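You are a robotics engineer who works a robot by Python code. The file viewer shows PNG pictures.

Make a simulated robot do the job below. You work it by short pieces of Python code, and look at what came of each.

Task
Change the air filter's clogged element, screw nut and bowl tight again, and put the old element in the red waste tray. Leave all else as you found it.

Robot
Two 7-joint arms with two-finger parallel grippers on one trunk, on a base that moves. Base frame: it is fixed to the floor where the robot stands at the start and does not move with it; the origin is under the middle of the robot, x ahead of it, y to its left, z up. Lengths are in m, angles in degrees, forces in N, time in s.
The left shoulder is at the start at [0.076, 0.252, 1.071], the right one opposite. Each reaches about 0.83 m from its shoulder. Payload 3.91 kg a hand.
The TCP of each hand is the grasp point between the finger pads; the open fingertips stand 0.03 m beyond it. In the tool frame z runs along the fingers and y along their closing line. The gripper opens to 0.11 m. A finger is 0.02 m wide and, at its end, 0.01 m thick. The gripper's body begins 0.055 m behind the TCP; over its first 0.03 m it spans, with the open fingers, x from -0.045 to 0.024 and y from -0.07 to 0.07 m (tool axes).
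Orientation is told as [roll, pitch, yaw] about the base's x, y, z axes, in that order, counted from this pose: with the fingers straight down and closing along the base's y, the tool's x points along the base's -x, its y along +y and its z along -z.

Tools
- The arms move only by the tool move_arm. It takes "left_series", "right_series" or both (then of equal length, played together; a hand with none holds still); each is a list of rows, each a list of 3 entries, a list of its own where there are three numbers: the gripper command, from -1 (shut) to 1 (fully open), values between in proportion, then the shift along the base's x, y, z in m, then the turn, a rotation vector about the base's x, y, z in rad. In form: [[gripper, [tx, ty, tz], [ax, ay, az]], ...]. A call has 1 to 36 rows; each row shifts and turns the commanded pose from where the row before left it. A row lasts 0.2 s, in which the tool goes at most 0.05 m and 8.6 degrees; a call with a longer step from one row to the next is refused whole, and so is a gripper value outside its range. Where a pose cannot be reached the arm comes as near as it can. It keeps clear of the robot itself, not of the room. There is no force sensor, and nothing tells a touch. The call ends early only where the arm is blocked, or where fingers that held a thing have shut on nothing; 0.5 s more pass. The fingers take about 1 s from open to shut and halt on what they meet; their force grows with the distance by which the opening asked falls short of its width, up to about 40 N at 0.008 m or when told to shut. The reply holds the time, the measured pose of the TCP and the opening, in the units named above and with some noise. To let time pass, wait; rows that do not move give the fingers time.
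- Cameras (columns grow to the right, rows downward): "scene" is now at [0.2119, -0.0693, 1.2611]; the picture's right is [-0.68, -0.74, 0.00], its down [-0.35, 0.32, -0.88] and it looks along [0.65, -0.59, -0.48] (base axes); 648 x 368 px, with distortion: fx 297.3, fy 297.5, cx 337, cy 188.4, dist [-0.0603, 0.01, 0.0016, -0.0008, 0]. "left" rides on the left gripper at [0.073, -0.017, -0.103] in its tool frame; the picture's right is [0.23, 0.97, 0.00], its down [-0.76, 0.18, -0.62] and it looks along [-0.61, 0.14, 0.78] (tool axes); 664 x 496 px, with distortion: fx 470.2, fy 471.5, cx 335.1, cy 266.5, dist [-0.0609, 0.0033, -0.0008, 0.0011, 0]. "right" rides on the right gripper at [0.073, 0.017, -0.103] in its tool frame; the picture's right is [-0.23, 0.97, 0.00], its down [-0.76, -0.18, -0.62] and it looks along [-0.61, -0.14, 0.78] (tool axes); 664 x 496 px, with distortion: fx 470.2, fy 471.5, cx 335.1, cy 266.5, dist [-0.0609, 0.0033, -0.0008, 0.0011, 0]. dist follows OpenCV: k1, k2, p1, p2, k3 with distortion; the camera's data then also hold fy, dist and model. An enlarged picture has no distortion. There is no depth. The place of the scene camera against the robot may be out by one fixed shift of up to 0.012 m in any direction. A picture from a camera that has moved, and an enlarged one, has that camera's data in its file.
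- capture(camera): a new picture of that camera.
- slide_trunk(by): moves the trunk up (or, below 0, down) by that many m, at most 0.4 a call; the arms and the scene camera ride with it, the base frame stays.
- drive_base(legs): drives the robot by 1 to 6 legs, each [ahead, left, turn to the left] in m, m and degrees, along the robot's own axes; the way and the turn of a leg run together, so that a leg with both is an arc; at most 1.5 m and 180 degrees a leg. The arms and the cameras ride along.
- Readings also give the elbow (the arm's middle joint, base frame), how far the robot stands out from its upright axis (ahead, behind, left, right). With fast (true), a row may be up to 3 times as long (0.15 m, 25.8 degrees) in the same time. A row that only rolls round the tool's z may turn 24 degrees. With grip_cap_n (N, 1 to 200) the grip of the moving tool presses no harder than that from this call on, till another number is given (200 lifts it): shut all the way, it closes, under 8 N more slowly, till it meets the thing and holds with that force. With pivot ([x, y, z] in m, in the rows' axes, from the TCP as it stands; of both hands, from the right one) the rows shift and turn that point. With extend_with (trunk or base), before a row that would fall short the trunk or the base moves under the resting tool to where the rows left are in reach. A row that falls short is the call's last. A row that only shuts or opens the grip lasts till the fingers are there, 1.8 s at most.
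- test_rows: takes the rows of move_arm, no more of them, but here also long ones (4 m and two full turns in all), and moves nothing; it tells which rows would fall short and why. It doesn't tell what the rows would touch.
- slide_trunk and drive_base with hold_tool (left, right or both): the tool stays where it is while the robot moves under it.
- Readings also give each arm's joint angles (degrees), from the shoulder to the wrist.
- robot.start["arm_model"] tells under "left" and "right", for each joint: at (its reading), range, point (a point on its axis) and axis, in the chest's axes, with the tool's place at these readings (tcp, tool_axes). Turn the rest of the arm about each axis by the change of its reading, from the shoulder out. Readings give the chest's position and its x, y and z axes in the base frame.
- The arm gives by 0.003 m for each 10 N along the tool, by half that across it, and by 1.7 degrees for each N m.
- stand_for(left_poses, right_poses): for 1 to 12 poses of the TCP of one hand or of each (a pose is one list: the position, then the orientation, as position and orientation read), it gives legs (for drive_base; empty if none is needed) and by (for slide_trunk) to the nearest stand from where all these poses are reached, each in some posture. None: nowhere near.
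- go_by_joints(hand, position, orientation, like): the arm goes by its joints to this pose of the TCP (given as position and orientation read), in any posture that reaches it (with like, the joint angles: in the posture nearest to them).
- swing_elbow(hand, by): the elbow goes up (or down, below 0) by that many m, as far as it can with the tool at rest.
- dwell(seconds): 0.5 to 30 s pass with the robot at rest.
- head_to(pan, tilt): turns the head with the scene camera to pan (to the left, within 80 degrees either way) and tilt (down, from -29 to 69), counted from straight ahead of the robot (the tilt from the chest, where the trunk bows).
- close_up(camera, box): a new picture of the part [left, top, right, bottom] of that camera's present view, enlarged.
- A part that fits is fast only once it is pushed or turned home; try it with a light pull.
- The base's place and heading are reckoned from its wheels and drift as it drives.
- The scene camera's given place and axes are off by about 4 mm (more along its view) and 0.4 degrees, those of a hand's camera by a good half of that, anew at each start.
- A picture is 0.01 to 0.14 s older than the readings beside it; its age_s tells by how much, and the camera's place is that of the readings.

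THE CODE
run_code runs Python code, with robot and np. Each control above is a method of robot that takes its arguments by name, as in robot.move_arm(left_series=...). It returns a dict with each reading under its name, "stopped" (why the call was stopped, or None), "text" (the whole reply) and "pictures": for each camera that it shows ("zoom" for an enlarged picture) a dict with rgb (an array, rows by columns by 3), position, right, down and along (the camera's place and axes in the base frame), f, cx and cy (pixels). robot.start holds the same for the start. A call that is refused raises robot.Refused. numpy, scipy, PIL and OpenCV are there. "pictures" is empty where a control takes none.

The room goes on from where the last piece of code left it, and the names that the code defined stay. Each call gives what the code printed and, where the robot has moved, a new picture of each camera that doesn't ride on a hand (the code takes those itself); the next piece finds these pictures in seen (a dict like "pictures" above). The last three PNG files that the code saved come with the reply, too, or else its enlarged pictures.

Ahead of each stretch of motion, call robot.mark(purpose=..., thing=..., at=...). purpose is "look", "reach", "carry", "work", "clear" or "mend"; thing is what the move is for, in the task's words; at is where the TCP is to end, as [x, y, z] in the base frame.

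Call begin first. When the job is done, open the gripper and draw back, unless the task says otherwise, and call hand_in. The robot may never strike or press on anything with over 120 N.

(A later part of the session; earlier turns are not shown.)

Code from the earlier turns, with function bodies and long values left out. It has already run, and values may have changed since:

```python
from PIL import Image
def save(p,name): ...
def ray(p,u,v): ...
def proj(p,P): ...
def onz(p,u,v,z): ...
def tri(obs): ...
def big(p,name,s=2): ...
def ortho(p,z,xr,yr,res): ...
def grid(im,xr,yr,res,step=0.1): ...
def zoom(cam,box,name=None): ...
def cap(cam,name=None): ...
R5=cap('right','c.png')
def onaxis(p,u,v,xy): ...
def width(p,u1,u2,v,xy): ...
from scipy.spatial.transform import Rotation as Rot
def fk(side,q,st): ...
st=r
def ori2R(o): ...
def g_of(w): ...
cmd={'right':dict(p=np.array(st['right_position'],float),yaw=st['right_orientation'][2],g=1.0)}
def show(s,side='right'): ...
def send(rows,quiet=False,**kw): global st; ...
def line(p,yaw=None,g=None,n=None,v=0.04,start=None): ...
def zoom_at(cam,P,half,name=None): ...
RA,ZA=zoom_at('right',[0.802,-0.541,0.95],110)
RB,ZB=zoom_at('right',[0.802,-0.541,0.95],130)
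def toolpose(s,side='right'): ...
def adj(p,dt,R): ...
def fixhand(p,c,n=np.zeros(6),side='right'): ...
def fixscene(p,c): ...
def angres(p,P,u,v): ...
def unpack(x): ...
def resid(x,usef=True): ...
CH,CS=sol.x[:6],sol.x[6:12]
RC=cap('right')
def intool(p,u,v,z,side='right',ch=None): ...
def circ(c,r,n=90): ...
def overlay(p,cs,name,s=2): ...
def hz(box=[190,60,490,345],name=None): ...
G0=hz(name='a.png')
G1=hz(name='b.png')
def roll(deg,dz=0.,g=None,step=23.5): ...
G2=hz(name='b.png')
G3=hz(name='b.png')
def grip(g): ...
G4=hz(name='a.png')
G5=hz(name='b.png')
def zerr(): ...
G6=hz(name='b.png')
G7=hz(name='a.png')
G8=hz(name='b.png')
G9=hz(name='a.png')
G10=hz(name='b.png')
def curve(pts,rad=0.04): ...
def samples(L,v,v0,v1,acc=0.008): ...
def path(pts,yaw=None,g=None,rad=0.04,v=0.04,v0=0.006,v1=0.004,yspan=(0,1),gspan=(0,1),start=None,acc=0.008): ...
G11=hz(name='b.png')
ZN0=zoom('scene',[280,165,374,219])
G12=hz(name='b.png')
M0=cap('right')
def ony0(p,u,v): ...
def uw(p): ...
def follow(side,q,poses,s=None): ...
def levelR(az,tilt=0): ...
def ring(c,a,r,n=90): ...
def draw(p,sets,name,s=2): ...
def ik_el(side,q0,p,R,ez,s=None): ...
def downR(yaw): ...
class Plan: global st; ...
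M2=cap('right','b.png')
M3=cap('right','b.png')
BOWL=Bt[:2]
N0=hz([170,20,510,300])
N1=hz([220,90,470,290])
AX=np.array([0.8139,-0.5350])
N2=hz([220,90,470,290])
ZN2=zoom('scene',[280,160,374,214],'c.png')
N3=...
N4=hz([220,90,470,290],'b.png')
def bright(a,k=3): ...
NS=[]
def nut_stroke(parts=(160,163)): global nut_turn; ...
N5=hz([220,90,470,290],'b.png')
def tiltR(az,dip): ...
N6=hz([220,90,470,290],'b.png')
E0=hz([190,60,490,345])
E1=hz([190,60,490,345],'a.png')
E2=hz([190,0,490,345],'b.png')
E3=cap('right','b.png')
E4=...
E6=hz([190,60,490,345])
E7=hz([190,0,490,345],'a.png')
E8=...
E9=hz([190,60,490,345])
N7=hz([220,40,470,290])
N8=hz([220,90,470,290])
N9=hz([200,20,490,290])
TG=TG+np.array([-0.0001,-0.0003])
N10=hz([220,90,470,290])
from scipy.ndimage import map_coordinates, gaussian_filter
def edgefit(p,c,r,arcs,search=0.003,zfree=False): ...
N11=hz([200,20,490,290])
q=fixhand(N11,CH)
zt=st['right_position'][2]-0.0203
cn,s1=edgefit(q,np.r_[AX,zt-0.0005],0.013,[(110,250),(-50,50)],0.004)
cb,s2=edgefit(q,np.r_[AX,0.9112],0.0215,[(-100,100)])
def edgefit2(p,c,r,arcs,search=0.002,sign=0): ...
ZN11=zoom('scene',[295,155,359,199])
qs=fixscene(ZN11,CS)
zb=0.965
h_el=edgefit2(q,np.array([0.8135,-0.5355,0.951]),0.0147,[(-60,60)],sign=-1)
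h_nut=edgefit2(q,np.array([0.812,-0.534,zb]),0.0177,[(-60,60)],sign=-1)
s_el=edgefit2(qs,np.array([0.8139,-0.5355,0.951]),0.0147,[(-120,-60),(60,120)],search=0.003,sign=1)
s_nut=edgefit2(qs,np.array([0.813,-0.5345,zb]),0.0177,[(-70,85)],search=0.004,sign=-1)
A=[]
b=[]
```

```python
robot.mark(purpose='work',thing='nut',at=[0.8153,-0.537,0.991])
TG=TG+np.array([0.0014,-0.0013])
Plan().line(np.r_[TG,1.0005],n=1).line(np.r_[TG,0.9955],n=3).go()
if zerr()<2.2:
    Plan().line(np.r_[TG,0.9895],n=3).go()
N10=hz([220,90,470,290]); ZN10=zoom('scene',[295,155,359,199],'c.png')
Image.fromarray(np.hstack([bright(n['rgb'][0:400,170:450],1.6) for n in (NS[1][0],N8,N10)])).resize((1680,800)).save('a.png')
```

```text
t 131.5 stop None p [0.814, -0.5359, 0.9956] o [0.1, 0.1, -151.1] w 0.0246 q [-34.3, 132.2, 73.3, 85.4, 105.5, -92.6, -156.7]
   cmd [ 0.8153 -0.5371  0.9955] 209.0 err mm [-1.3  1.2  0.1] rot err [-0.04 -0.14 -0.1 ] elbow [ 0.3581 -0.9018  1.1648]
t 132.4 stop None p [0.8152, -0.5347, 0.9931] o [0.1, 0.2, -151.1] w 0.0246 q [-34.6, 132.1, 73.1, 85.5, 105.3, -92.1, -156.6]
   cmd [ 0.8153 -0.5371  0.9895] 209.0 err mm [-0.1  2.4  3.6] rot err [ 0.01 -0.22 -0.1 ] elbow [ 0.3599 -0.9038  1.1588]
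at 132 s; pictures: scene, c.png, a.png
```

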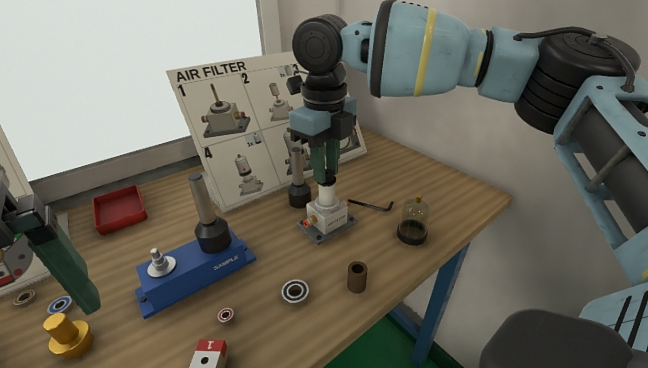

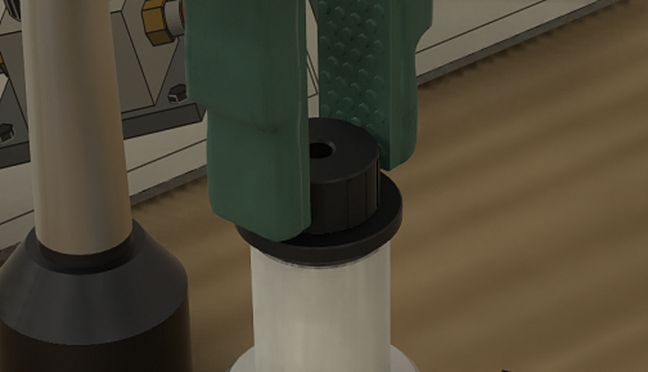

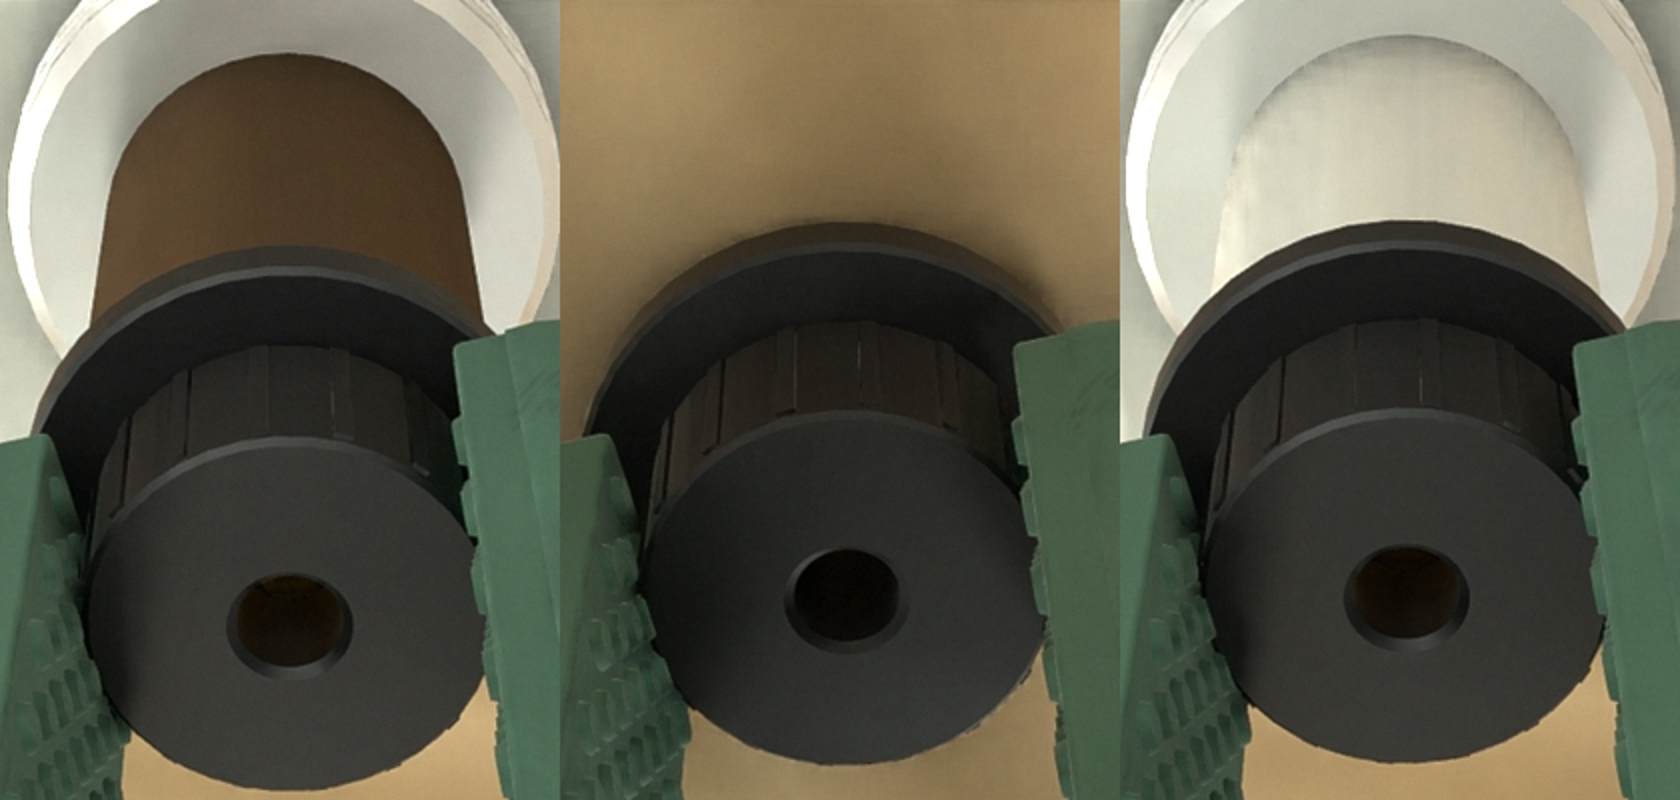

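```python
TG2=np.array([0.8146,-0.5361])
Plan().roll(-321,0.0,dxy=TG2-TG).go(); nut_in=321
NT=[(hz([220,90,470,290]),zoom('scene',[280,160,374,214]))]
def nutpics(items,name='a.png',k=1.8):
    Image.fromarray(np.hstack([bright(n['rgb'][0:400,170:450],k) for n in items])).resize((560*len(items),800)).save(name)
nutpics([NS[1][0],N10,NT[-1][0]],k=2.5)
Image.fromarray(np.hstack([z['rgb'][40:,180:470] for z in (ZN2,NT[-1][1])])).resize((1160,664)).save('c.png')
```

```text
t 135.7 stop None p [0.8149, -0.5351, 0.9927] o [0.1, 0.2, -111.8] w 0.0245 q [-16.9, 140.1, 43.2, 85.5, 122.6, -77.3, 157.5]
   cmd [ 0.8146 -0.5361  0.9895] -112.0 err mm [0.3 1.  3.2] rot err [ 0.15 -0.17  0.2 ] elbow [ 0.3465 -0.8718  1.232 ]
at 136 s; pictures: scene, a.png, c.png
```

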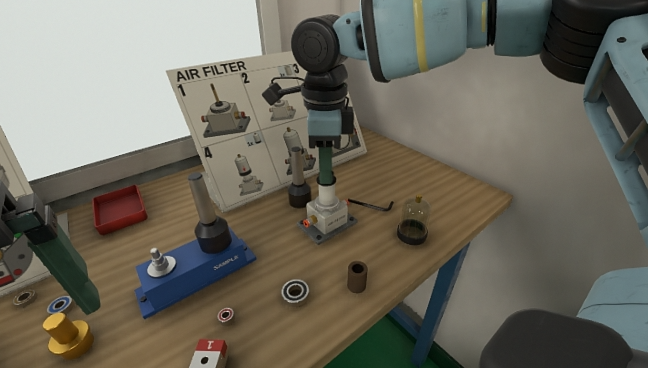

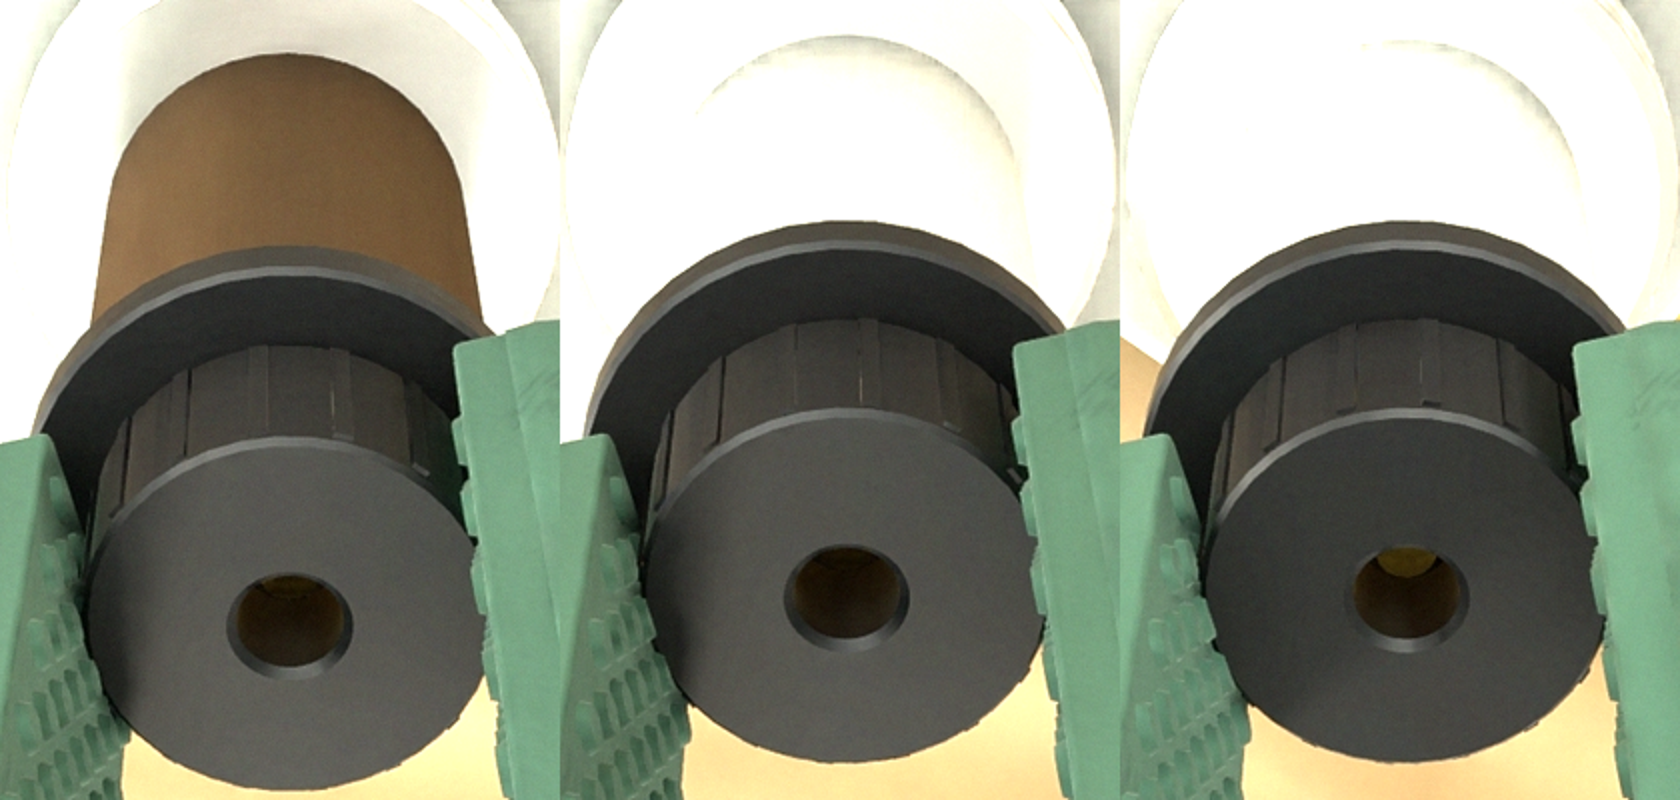

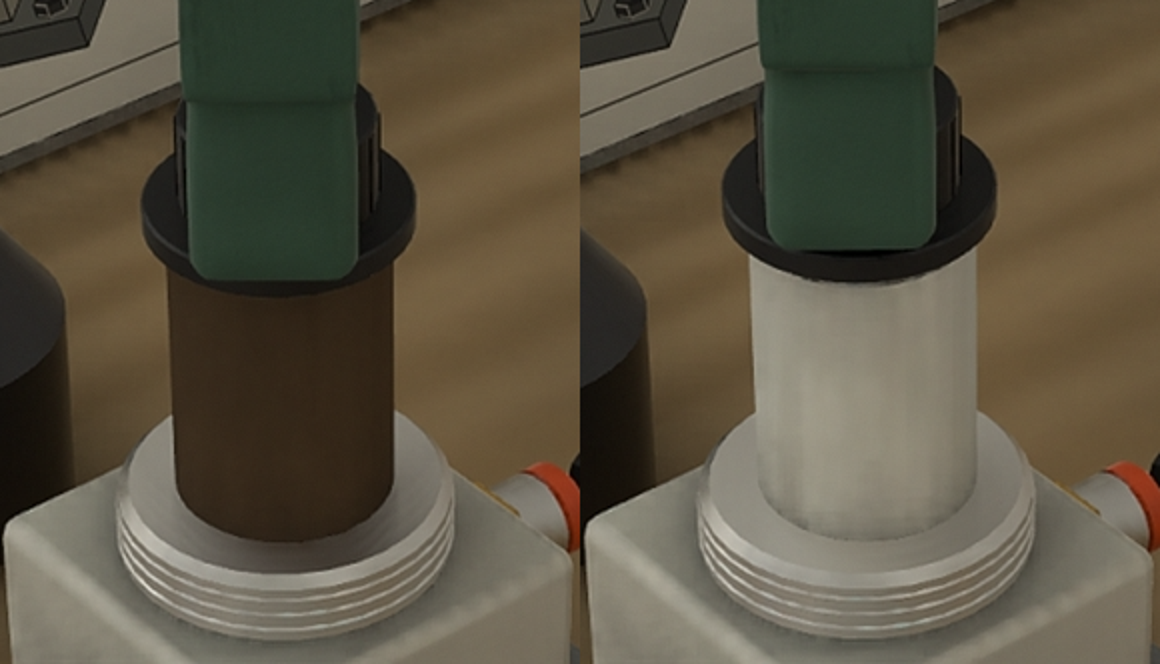

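```python
Plan().by([0,0,0.0012],n=1).grip(-0.33).roll(321,-0.001).grip(-1).roll(-321,-0.0013).go(); nut_in+=321
NT.append((hz([220,90,470,290]),zoom('scene',[280,160,374,214])))
Plan().grip(-0.33).roll(321,0.0004).grip(-1).go()
Na=hz([220,90,470,290])
Plan().roll(-321,-0.0012).go(); nut_in+=321
NT.append((hz([220,90,470,290]),zoom('scene',[280,160,374,214])))
nutpics([N2,Na,NT[-1][0]],k=2.5)
Image.fromarray(np.hstack([z['rgb'][40:,180:470] for z in (ZN2,NT[-1][1])])).resize((1160,664)).save('c.png')
```

```text
t 143.4 stop None p [0.8145, -0.5339, 0.9903] o [0.1, 0.2, -112.1] w 0.0245 q [-16.8, 140.3, 42.7, 85.7, 122.8, -76.8, 157.8]
   cmd [ 0.8146 -0.5361  0.9884] -112.0 err mm [-0.1  2.2  1.9] rot err [ 0.15 -0.17 -0.1 ] elbow [ 0.3476 -0.8702  1.2338]
t 147.5 stop None p [0.8146, -0.533, 0.9878] o [0.2, 0.0, -150.6] w 0.0243 q [-35.2, 132.3, 73.3, 85.4, 105.1, -92.2, -156.8]
   cmd [ 0.8146 -0.5361  0.9888] 209.0 err mm [ 0.   3.1 -1. ] rot err [-0.17 -0.1   0.4 ] elbow [ 0.3608 -0.902   1.1594]
t 150.7 stop None p [0.8149, -0.5352, 0.9882] o [-0.2, 0.2, -111.9] w 0.0243 q [-17.2, 140.1, 43.2, 85.6, 122.6, -77.0, 157.6]
   cmd [ 0.8146 -0.5361  0.9876] -112.0 err mm [0.3 0.9 0.6] rot err [0.26 0.11 0.1 ] elbow [ 0.349  -0.8712  1.2289]
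at 151 s; pictures: scene, a.png, c.png
```

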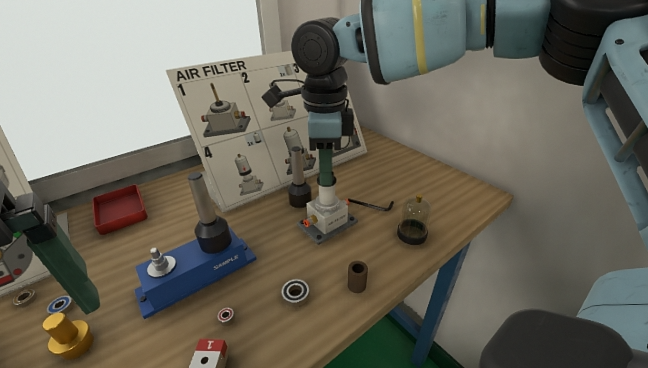

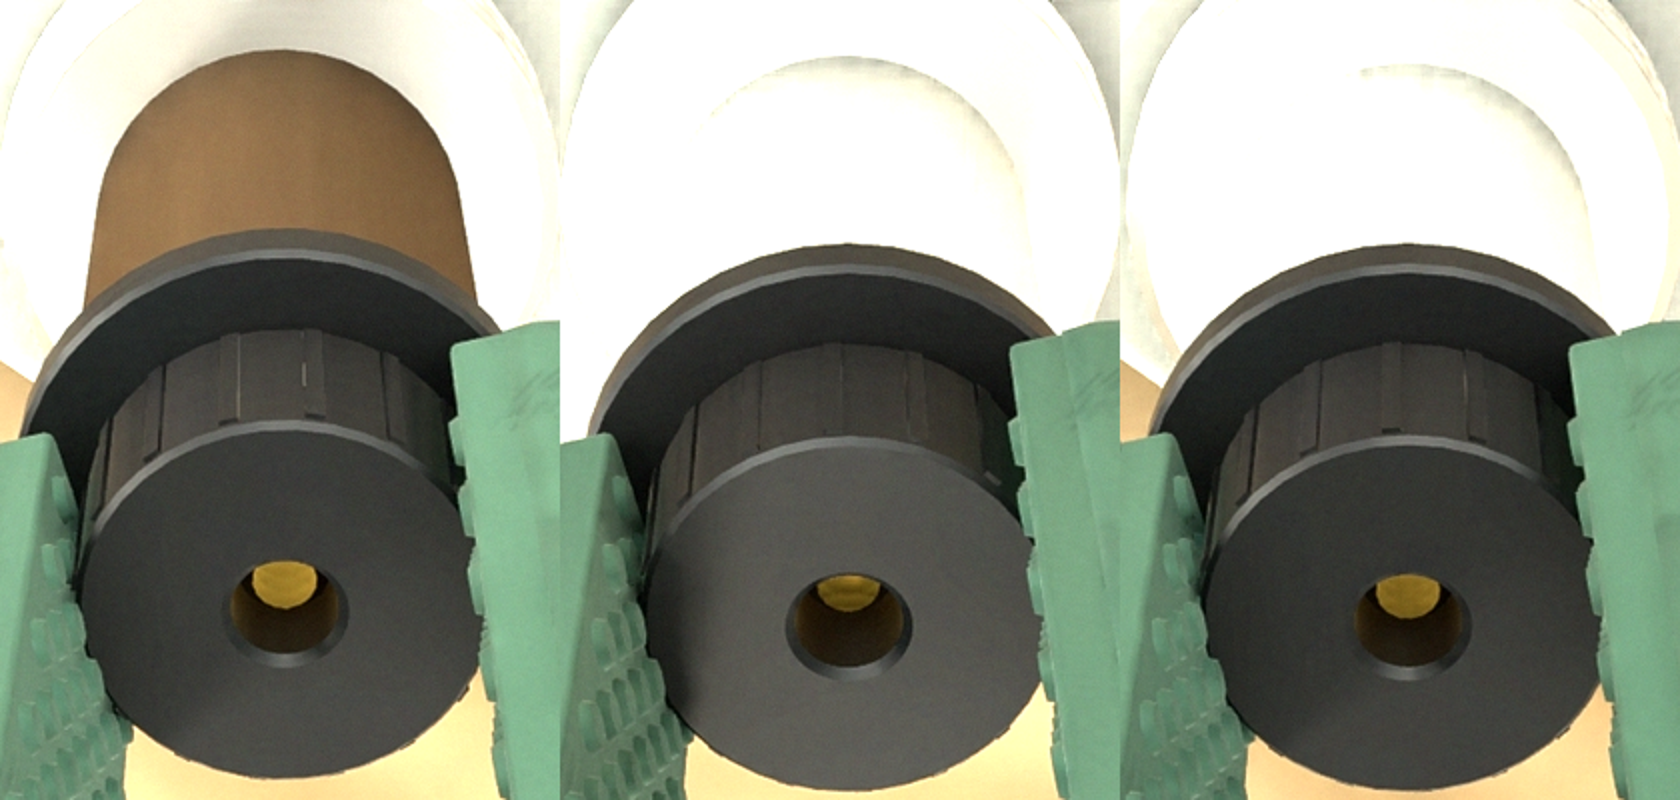

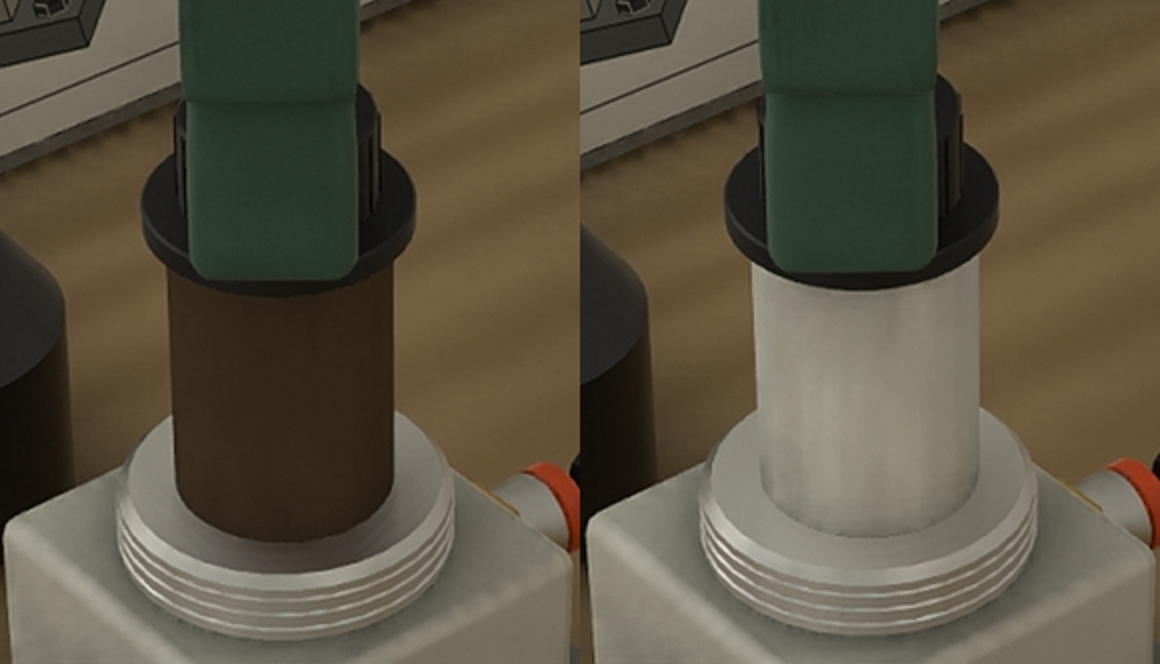

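```python
def prof(p,rows,cols):
    g=np.log(p['rgb'][rows[0]:rows[1],cols[0]:cols[1]].astype(float).mean(2)+3); g=gaussian_filter(g,(1.5,0.8))
    d=np.abs(np.diff(g,axis=1)); return d-d.mean()
def shift(a,b,rows=(178,208),cols=(250,385),m=19):
    A,B=prof(a,rows,cols),prof(b,rows,cols); sc=[(A[:,m:-m]*B[:,m+s:B.shape[1]-m+s]).sum() for s in range(-m,m+1)]
    return int(np.argmax(sc))-m
def yawerr(): return (st['right_orientation'][2]-cmd['right']['yaw']+180)%360-180
Plan().grip(-0.33).roll(200,0.0006).grip(-1).go()
Nb=hz([220,90,470,290])
Plan().roll(-94,-0.0004).go(); nut_in+=94
seq=[hz([220,90,470,290])]; print('shift',shift(Nb,seq[-1]))
if yawerr()<0.9 and abs(shift(Nb,seq[-1]))<=2:
    for k in range(6):
        Plan().roll(-14,0,step=7).go(); nut_in+=14
        seq.append(hz([220,90,470,290])); s_=shift(seq[-2],seq[-1]); print(nut_in,'shift',s_,'lag',yawerr())
        if yawerr()>0.9 or abs(s_)>2 or st['stopped']: break
nutpics([Nb]+seq[-2:],k=2.5)
ZNf=zoom('scene',[280,160,374,214])
Image.fromarray(np.hstack([z['rgb'][40:,180:470] for z in (ZN2,ZNf)])).resize((1160,664)).save('c.png')
```

```text
t 154.0 stop None p [0.8145, -0.5351, 0.9879] o [-0.1, 0.1, 88.1] w 0.0248 q [-30.2, 133.5, 65.3, 85.7, 109.0, -88.2, -36.5]
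   cmd [ 0.8146 -0.5361  0.9882] 88.0 err mm [-0.1  1.  -0.3] rot err [-0.1 -0.1  0.1] elbow [ 0.3552 -0.8964  1.1776]
t 155.3 stop None p [0.8152, -0.5357, 0.9871] o [-0.2, 0.1, -6.6] w 0.0248 q [-25.2, 135.5, 57.0, 85.4, 113.7, -84.2, 56.0]
   cmd [ 0.8146 -0.5361  0.9878] -6.0 err mm [ 0.6  0.4 -0.7] rot err [-0.19  0.12 -0.6 ] elbow [ 0.3536 -0.8884  1.1995]
shift 0
t 156.0 stop None p [0.8151, -0.5359, 0.9871] o [-0.1, 0.1, -20.0] w 0.0248 q [-24.1, 135.9, 55.1, 85.4, 114.7, -83.3, 69.1]
   cmd [ 0.8146 -0.5361  0.9878] -20.0 err mm [ 0.5  0.2 -0.7] rot err [-0.06  0.13  0.  ] elbow [ 0.3544 -0.889   1.2029]
1071 shift 0 lag -2.842170943040401e-14
t 156.7 stop None p [0.815, -0.5362, 0.9871] o [-0.1, 0.1, -33.9] w 0.0248 q [-22.9, 136.5, 53.2, 85.5, 115.9, -82.3, 82.5]
   cmd [ 0.8146 -0.5361  0.9878] -34.0 err mm [ 0.4 -0.1 -0.7] rot err [-0.03  0.14  0.1 ] elbow [ 0.3522 -0.884   1.2074]
1085 shift 0 lag 0.0999999999999659
t 157.4 stop None p [0.8146, -0.5374, 0.9876] o [0.0, -0.1, -47.3] w 0.0248 q [-22.6, 136.5, 52.8, 85.6, 116.1, -82.2, 95.9]
   cmd [ 0.8146 -0.5361  0.9878] -48.0 err mm [ 0.  -1.3 -0.2] rot err [-0.07 -0.07  0.7 ] elbow [ 0.3493 -0.886   1.2049]
1099 shift 0 lag 0.6999999999999886
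t 158.1 stop None p [0.8146, -0.5337, 0.987] o [0.0, 0.2, -61.9] w 0.0248 q [-21.4, 137.1, 50.8, 85.9, 117.4, -80.9, 110.1]
   cmd [ 0.8146 -0.5361  0.9878] -62.0 err mm [ 0.   2.4 -0.8] rot err [0.18 0.09 0.1 ] elbow [ 0.3528 -0.8852  1.2116]
1113 shift -19 lag 0.0999999999999659
at 158 s; pictures: scene, a.png, c.png
```

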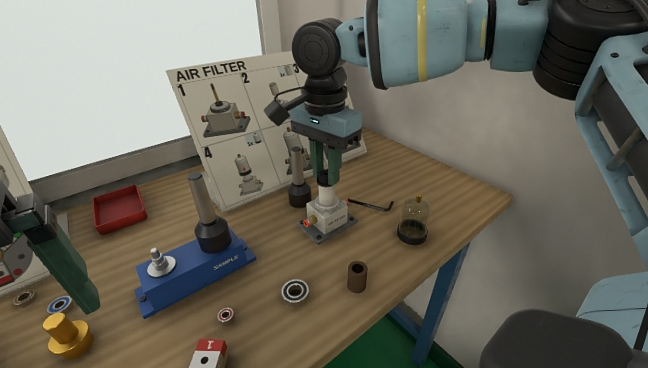

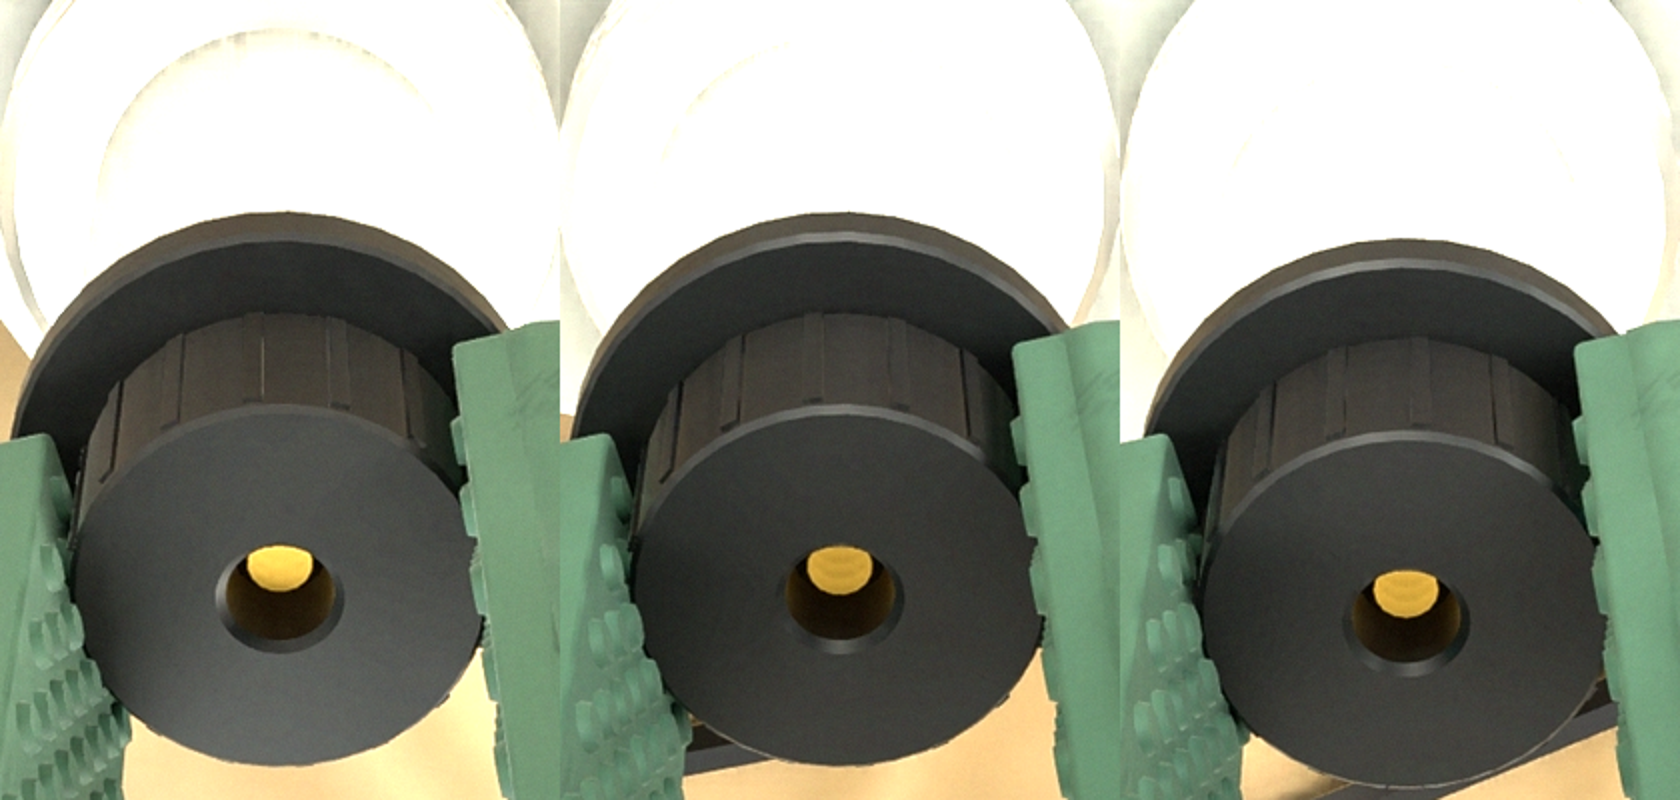

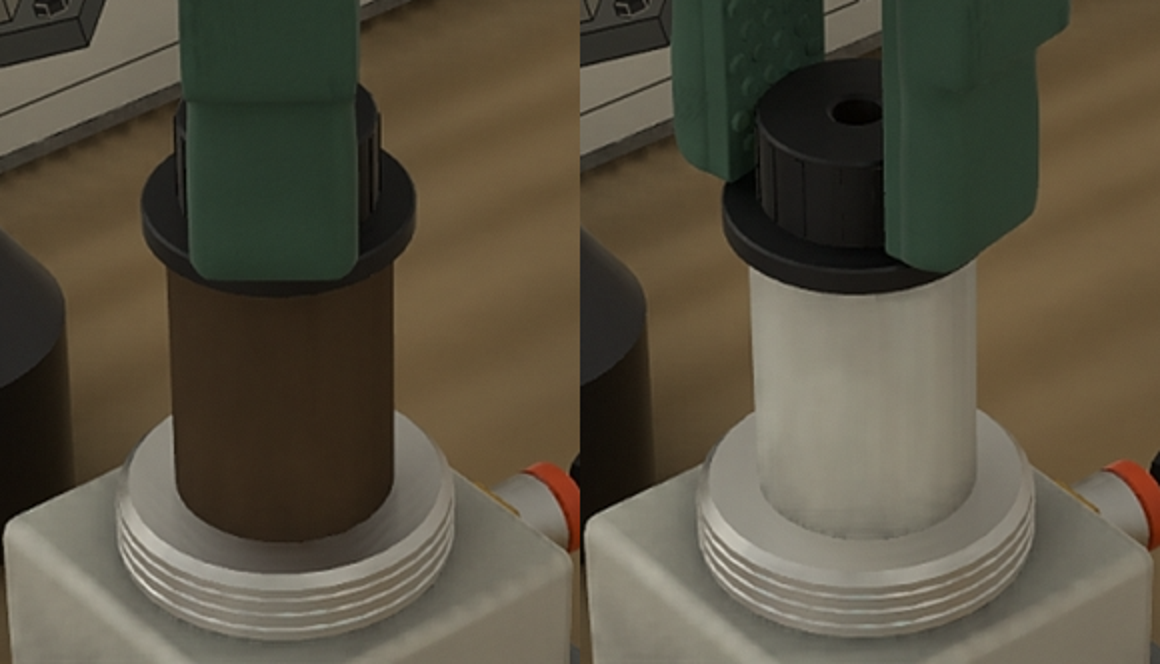

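```python
Plan().roll(-8,0,step=4).go()
seq.append(hz([220,90,470,290])); print(shift(seq[-2],seq[-1]),yawerr())
nutpics([N2]+seq[-2:],k=2.5)
```

```text
t 158.8 stop None p [0.8147, -0.5333, 0.987] o [-0.1, 0.2, -69.5] w 0.0244 q [-20.8, 137.7, 49.7, 85.6, 118.2, -80.5, 117.4]
   cmd [ 0.8146 -0.5361  0.9878] -70.0 err mm [ 0.1  2.8 -0.8] rot err [0.15 0.16 0.5 ] elbow [ 0.3512 -0.8792  1.2138]
-12 0.4999999999999716
at 159 s; pictures: scene, a.png
```

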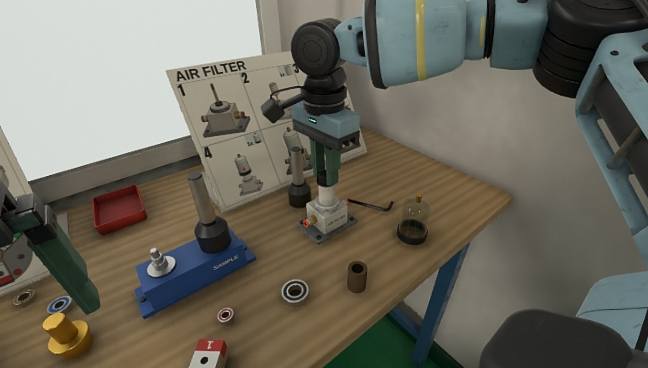

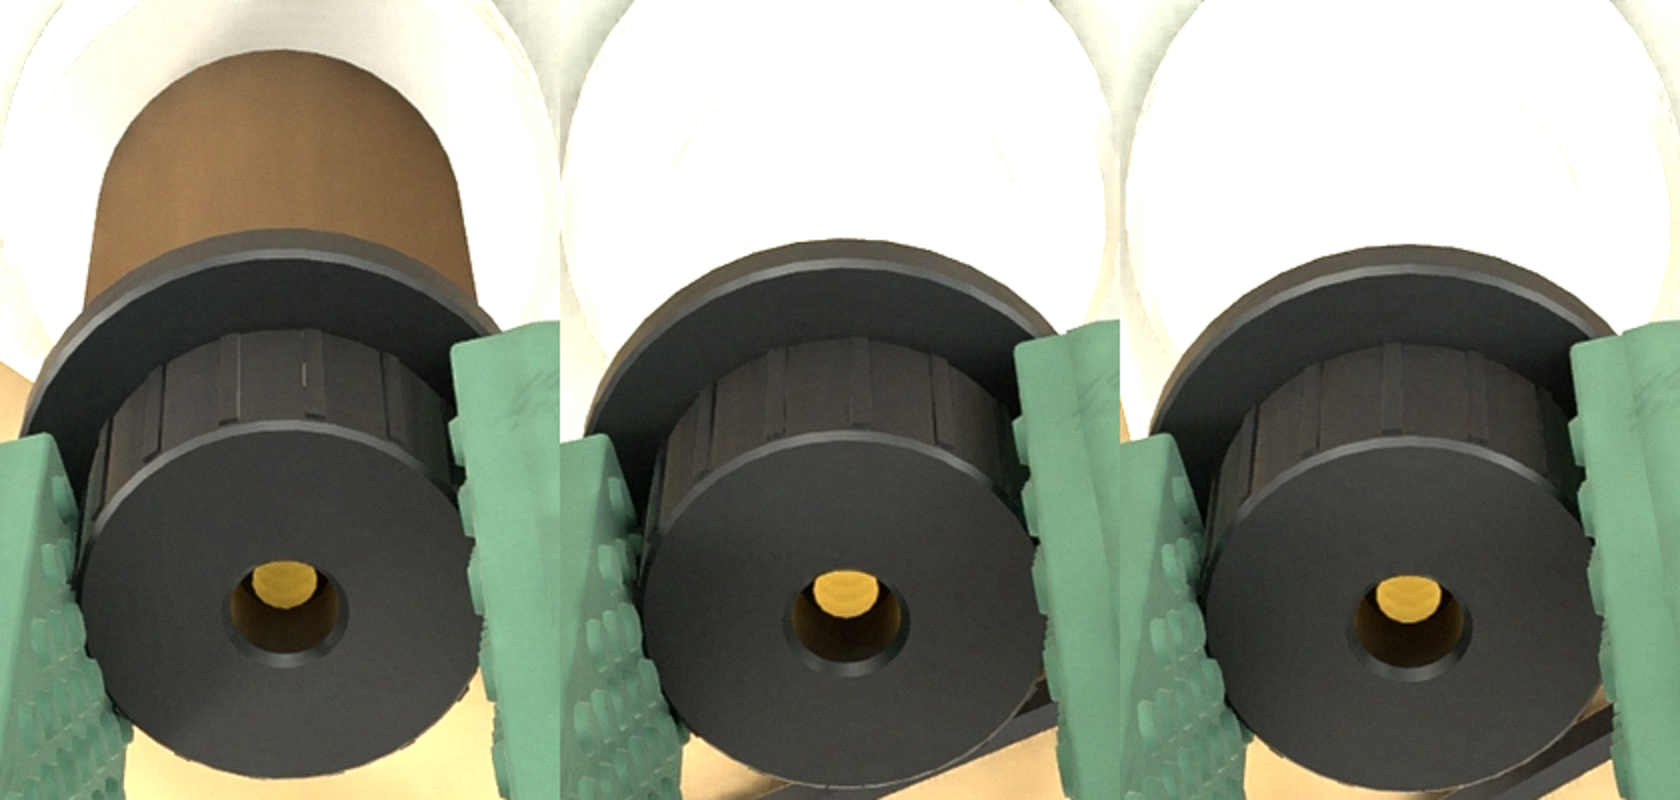

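```python
def path(pts,yaw=None,g=None,rad=0.04,v=0.04,v0=0.006,v1=0.004,yspan=(0,1),gspan=(0,1),start=None,acc=0.008,ystep=8.4):
    c=start or cmd['right']; yaw=c['yaw'] if yaw is None else yaw; g=c['g'] if g is None else g
    out,s=curve([c['p']]+list(pts),rad); ss,tt=samples(s[-1],v,v0,v1,acc)
    n=int(np.ceil(max(tt[-1],abs(yaw-c['yaw'])/ystep/(yspan[1]-yspan[0]))))
    f=np.arange(n+1)/n; sk=np.interp(f*tt[-1],tt,ss); P=np.stack([np.interp(sk,s,out[:,i]) for i in range(3)],1)
    Y=np.interp(f,yspan,[c['yaw'],yaw]); G=np.interp(f,gspan,[c['g'],g])
    return [[float(G[i+1]),(P[i+1]-P[i]).tolist(),[0,0,float(np.radians(Y[i+1]-Y[i]))]] for i in range(n)]
robot.mark(purpose='reach',thing='air filter bowl',at=[float(BOWL[0]),float(BOWL[1]),0.905])
p0=cmd['right']['p']; TB=BOWL+np.array([0.0005,-0.0015])
def mk(ys): return Plan().grip(-0.1).path([np.r_[p0[:2],1.025],np.r_[TB,1.025],np.r_[TB,0.985]],yaw=107,g=0.38,rad=[0.02,0.03],yspan=(0.1,1),gspan=(0,0.5),ystep=ys)
try: mk(19).go()
except robot.Refused as e: print(e); mk(8.4).go()
B0=hz([170,0,520,300]); overlay(fixhand(B0,CH),[(np.r_[BOWL,0.9445],0.004),(np.r_[BOWL,0.8665],0.028),(np.r_[st['right_position'][:2],0.9445],0.001)],'b.png')
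ZNf=zoom('scene',[280,165,374,219]); Image.fromarray(np.hstack([z['rgb'][:340,180:470] for z in (ZN0,ZNf)])).resize((1160,680)).save('c.png')
```

```text
row 3 steps farther than a row can; nothing moved
t 164.5 stop None p [0.7237, -0.6714, 0.9845] o [0.0, 0.3, 107.2] w 0.0765 q [-16.0, 105.1, 59.4, 109.3, 102.9, -96.5, -58.3]
   cmd [ 0.7231 -0.675   0.985 ] 107.0 err mm [ 0.6096  3.6005 -0.5   ] rot err [-0.29 -0.09  0.2 ] elbow [ 0.2235 -0.9869  1.1361]
at 164 s; pictures: scene, b.png, c.png
```

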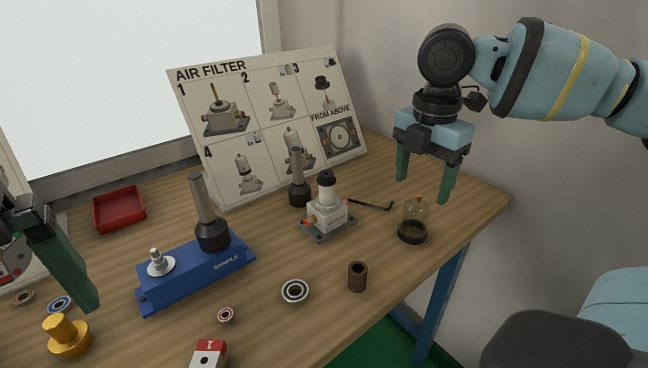

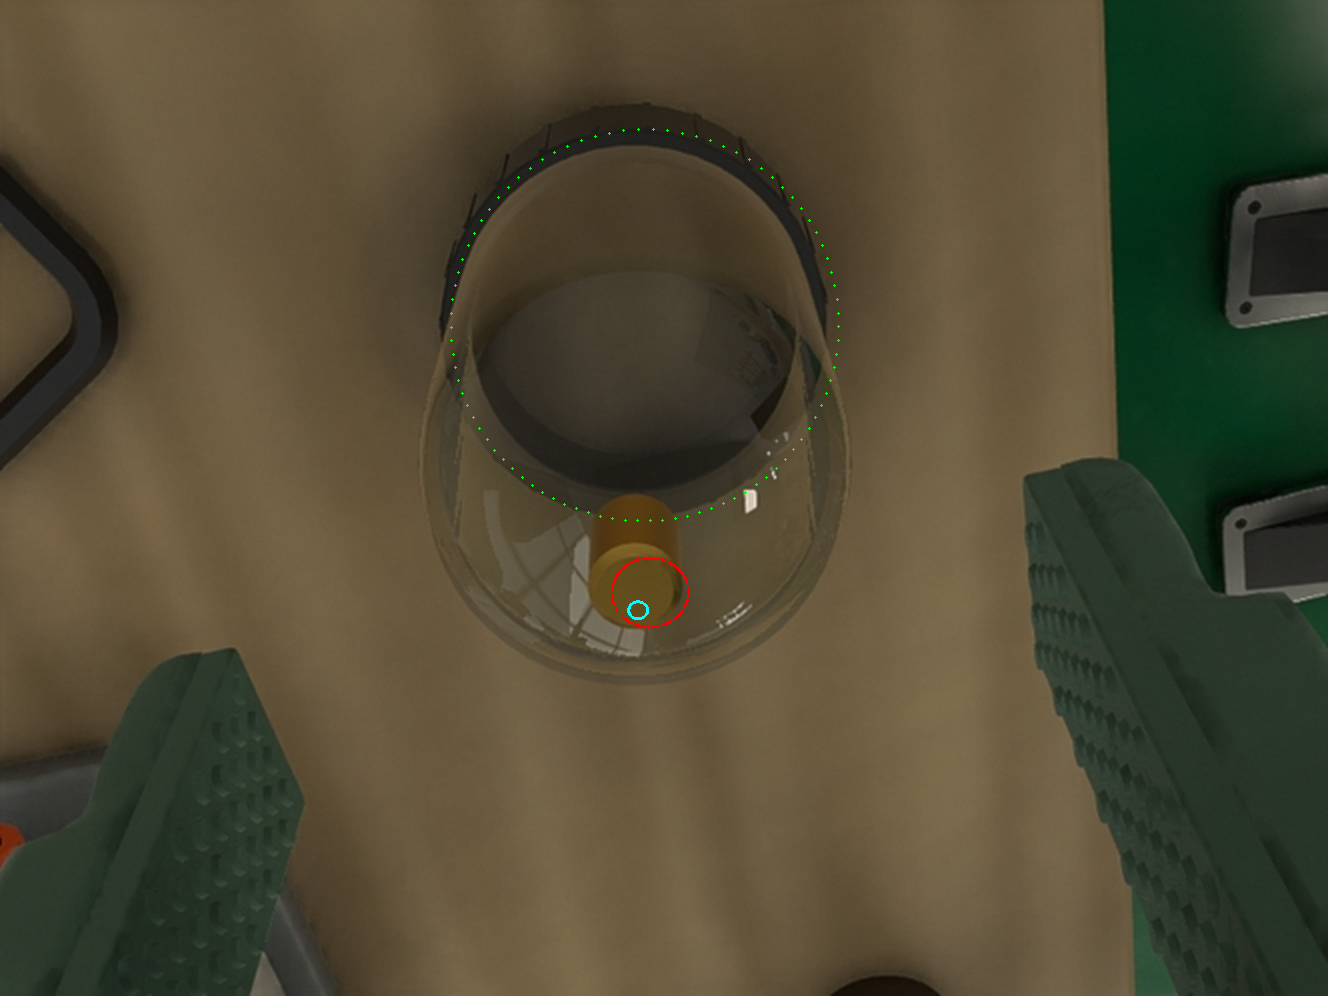

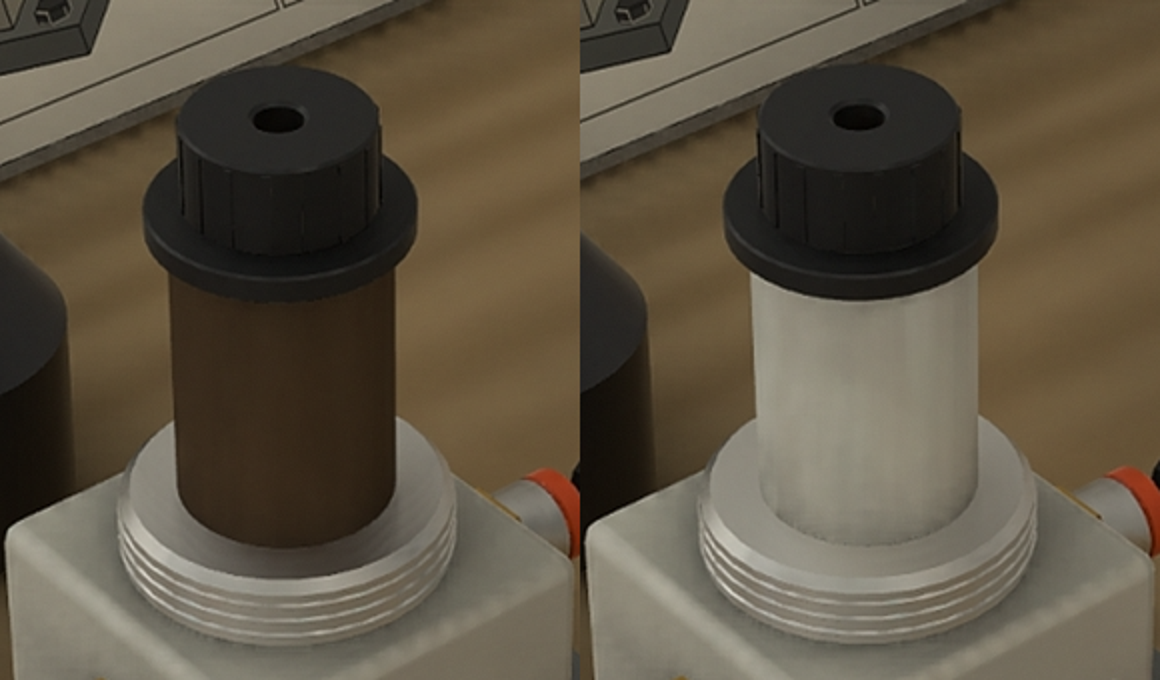

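```python
pics=[R5,RA,RB,RC,G0,G1,G2,G3,G4,G5,G6,G7,G8,G9,G10,G11,G12,M0,M2,M3,N0,N1,N2,N3,N4,N5,N6,N7,N8,N9,E0,E1,E2,E3,E4,E6,E7,E8,E9,B0]
ps=[];Rs=[]
for p in pics:
    t,Rt=toolpose(p['st']); ps.append(Rt.T@(p['position']-t)); Rs.append(Rt.T@np.stack([p['right'],p['down'],p['along']],1))
PC=np.mean(ps,0); RCt=Rot.from_matrix(np.array(Rs)).mean().as_matrix(); print(PC,np.std(ps,0))
def toolcam(p):
    q=dict(p); q['position']=PC+CH[:3]; R=Rot.from_rotvec(CH[3:]).as_matrix()@RCt
    q['right'],q['down'],q['along']=R.T; return q
off=onz(toolcam(B0),635/2,591/2,0.040); print('drain in tool',off)
print('ref: nut hole in G0/G2',onz(toolcam(G0),325,386,0.9542-0.968),onz(toolcam(G2),328,383,0.9555-0.968))
d=cmd['right']['R']@np.r_[off[:2],0]; tgt=cmd['right']['p']+d; tgt[2]=0.905; print(d)
Plan().path([tgt],g=0.2).go()
B1=hz(); Image.fromarray(np.hstack([G0['rgb'],B1['rgb']])).save('a.png')
```

```text
[ 0.0731  0.0169 -0.1038] [0.0009 0.0007 0.0007]
drain in tool [ 0.001  -0.0005  0.04  ]
ref: nut hole in G0/G2 [ 0.0001 -0.001  -0.0138] [-0.0005 -0.0007 -0.0125]
[ 0.0007 -0.0008 -0.    ]
t 166.1 stop None p [0.7248, -0.6745, 0.9053] o [0.2, 0.2, 106.9] w 0.0664 q [-22.2, 103.7, 53.1, 111.7, 96.8, -85.8, -57.8]
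   cmd [ 0.7238 -0.6758  0.905 ] 107.0 err mm [0.9598 1.304  0.3   ] rot err [-0.25  0.13 -0.1 ] elbow [ 0.2259 -0.9923  1.1165]
at 166 s; pictures: scene, a.png
```

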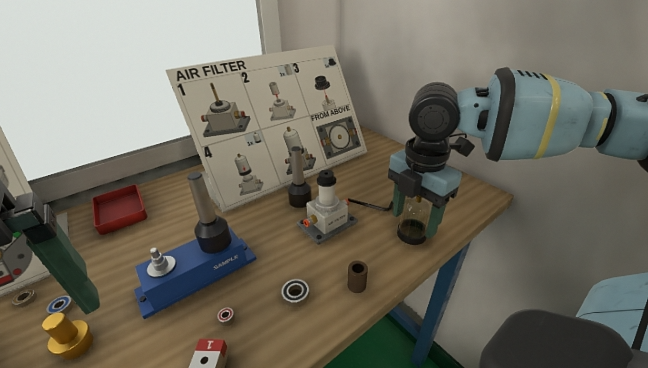

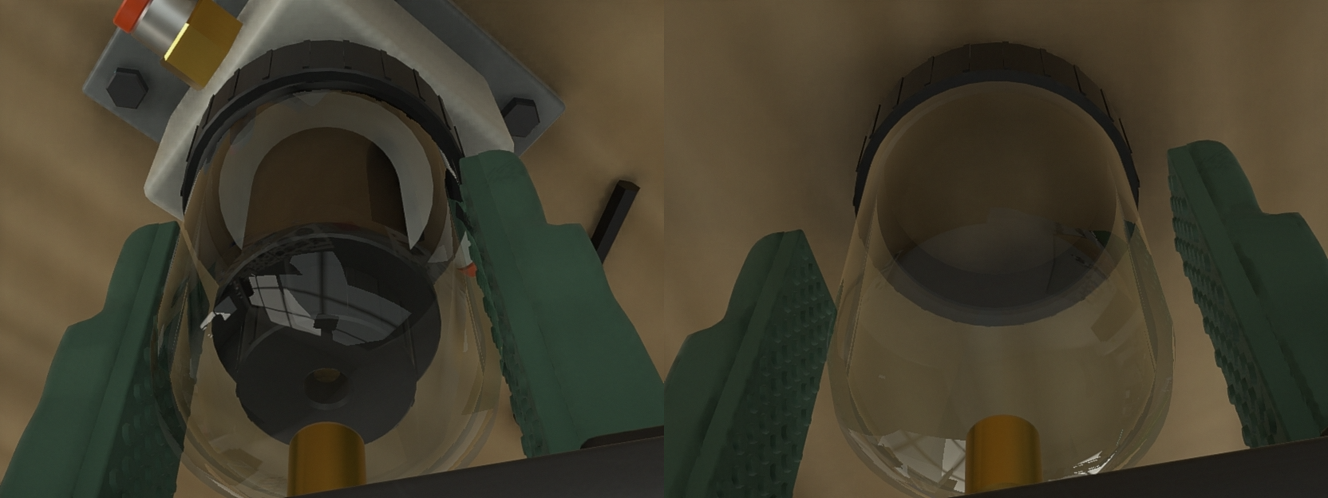

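```python
Plan().by([-0.001,-0.0003,0],n=1).grip(-1).go()
B2=hz()
TG=np.array([0.8143,-0.5365])
robot.mark(purpose='carry',thing='air filter bowl',at=[0.8143,-0.5355,0.962])
assert 0.048<st['right_grip_width']<0.054
p0=cmd['right']['p']
Plan().path([np.r_[p0[:2],1.045],np.r_[TG,1.06],np.r_[TG,1.035]],yaw=209,rad=[0.06,0.02],yspan=(0.15,1),acc=0.006).go()
B3=hz(); Image.fromarray(np.hstack([B2['rgb'],B3['rgb']])).save('a.png')
ZB3=zoom('scene',[265,120,395,225]); big(ZB3,'c.png')
```

```text
t 167.3 stop None p [0.7235, -0.6751, 0.9051] o [0.2, 0.2, 106.9] w 0.0506 q [-22.1, 103.4, 53.0, 111.9, 96.7, -85.9, -57.8]
   cmd [ 0.7228 -0.6761  0.905 ] 107.0 err mm [0.6598 1.004  0.1   ] rot err [-0.25  0.13 -0.1 ] elbow [ 0.2231 -0.9938  1.1127]
t 170.7 stop None p [0.8151, -0.5342, 1.0335] o [-0.1, 0.0, -150.9] w 0.0506 q [-28.4, 134.4, 69.9, 82.2, 110.0, -94.8, -158.6]
   cmd [ 0.8143 -0.5365  1.035 ] 209.0 err mm [ 0.8  2.3 -1.5] rot err [0.09 0.05 0.1 ] elbow [ 0.3545 -0.8917  1.1876]
at 171 s; pictures: scene, a.png, c.png
```

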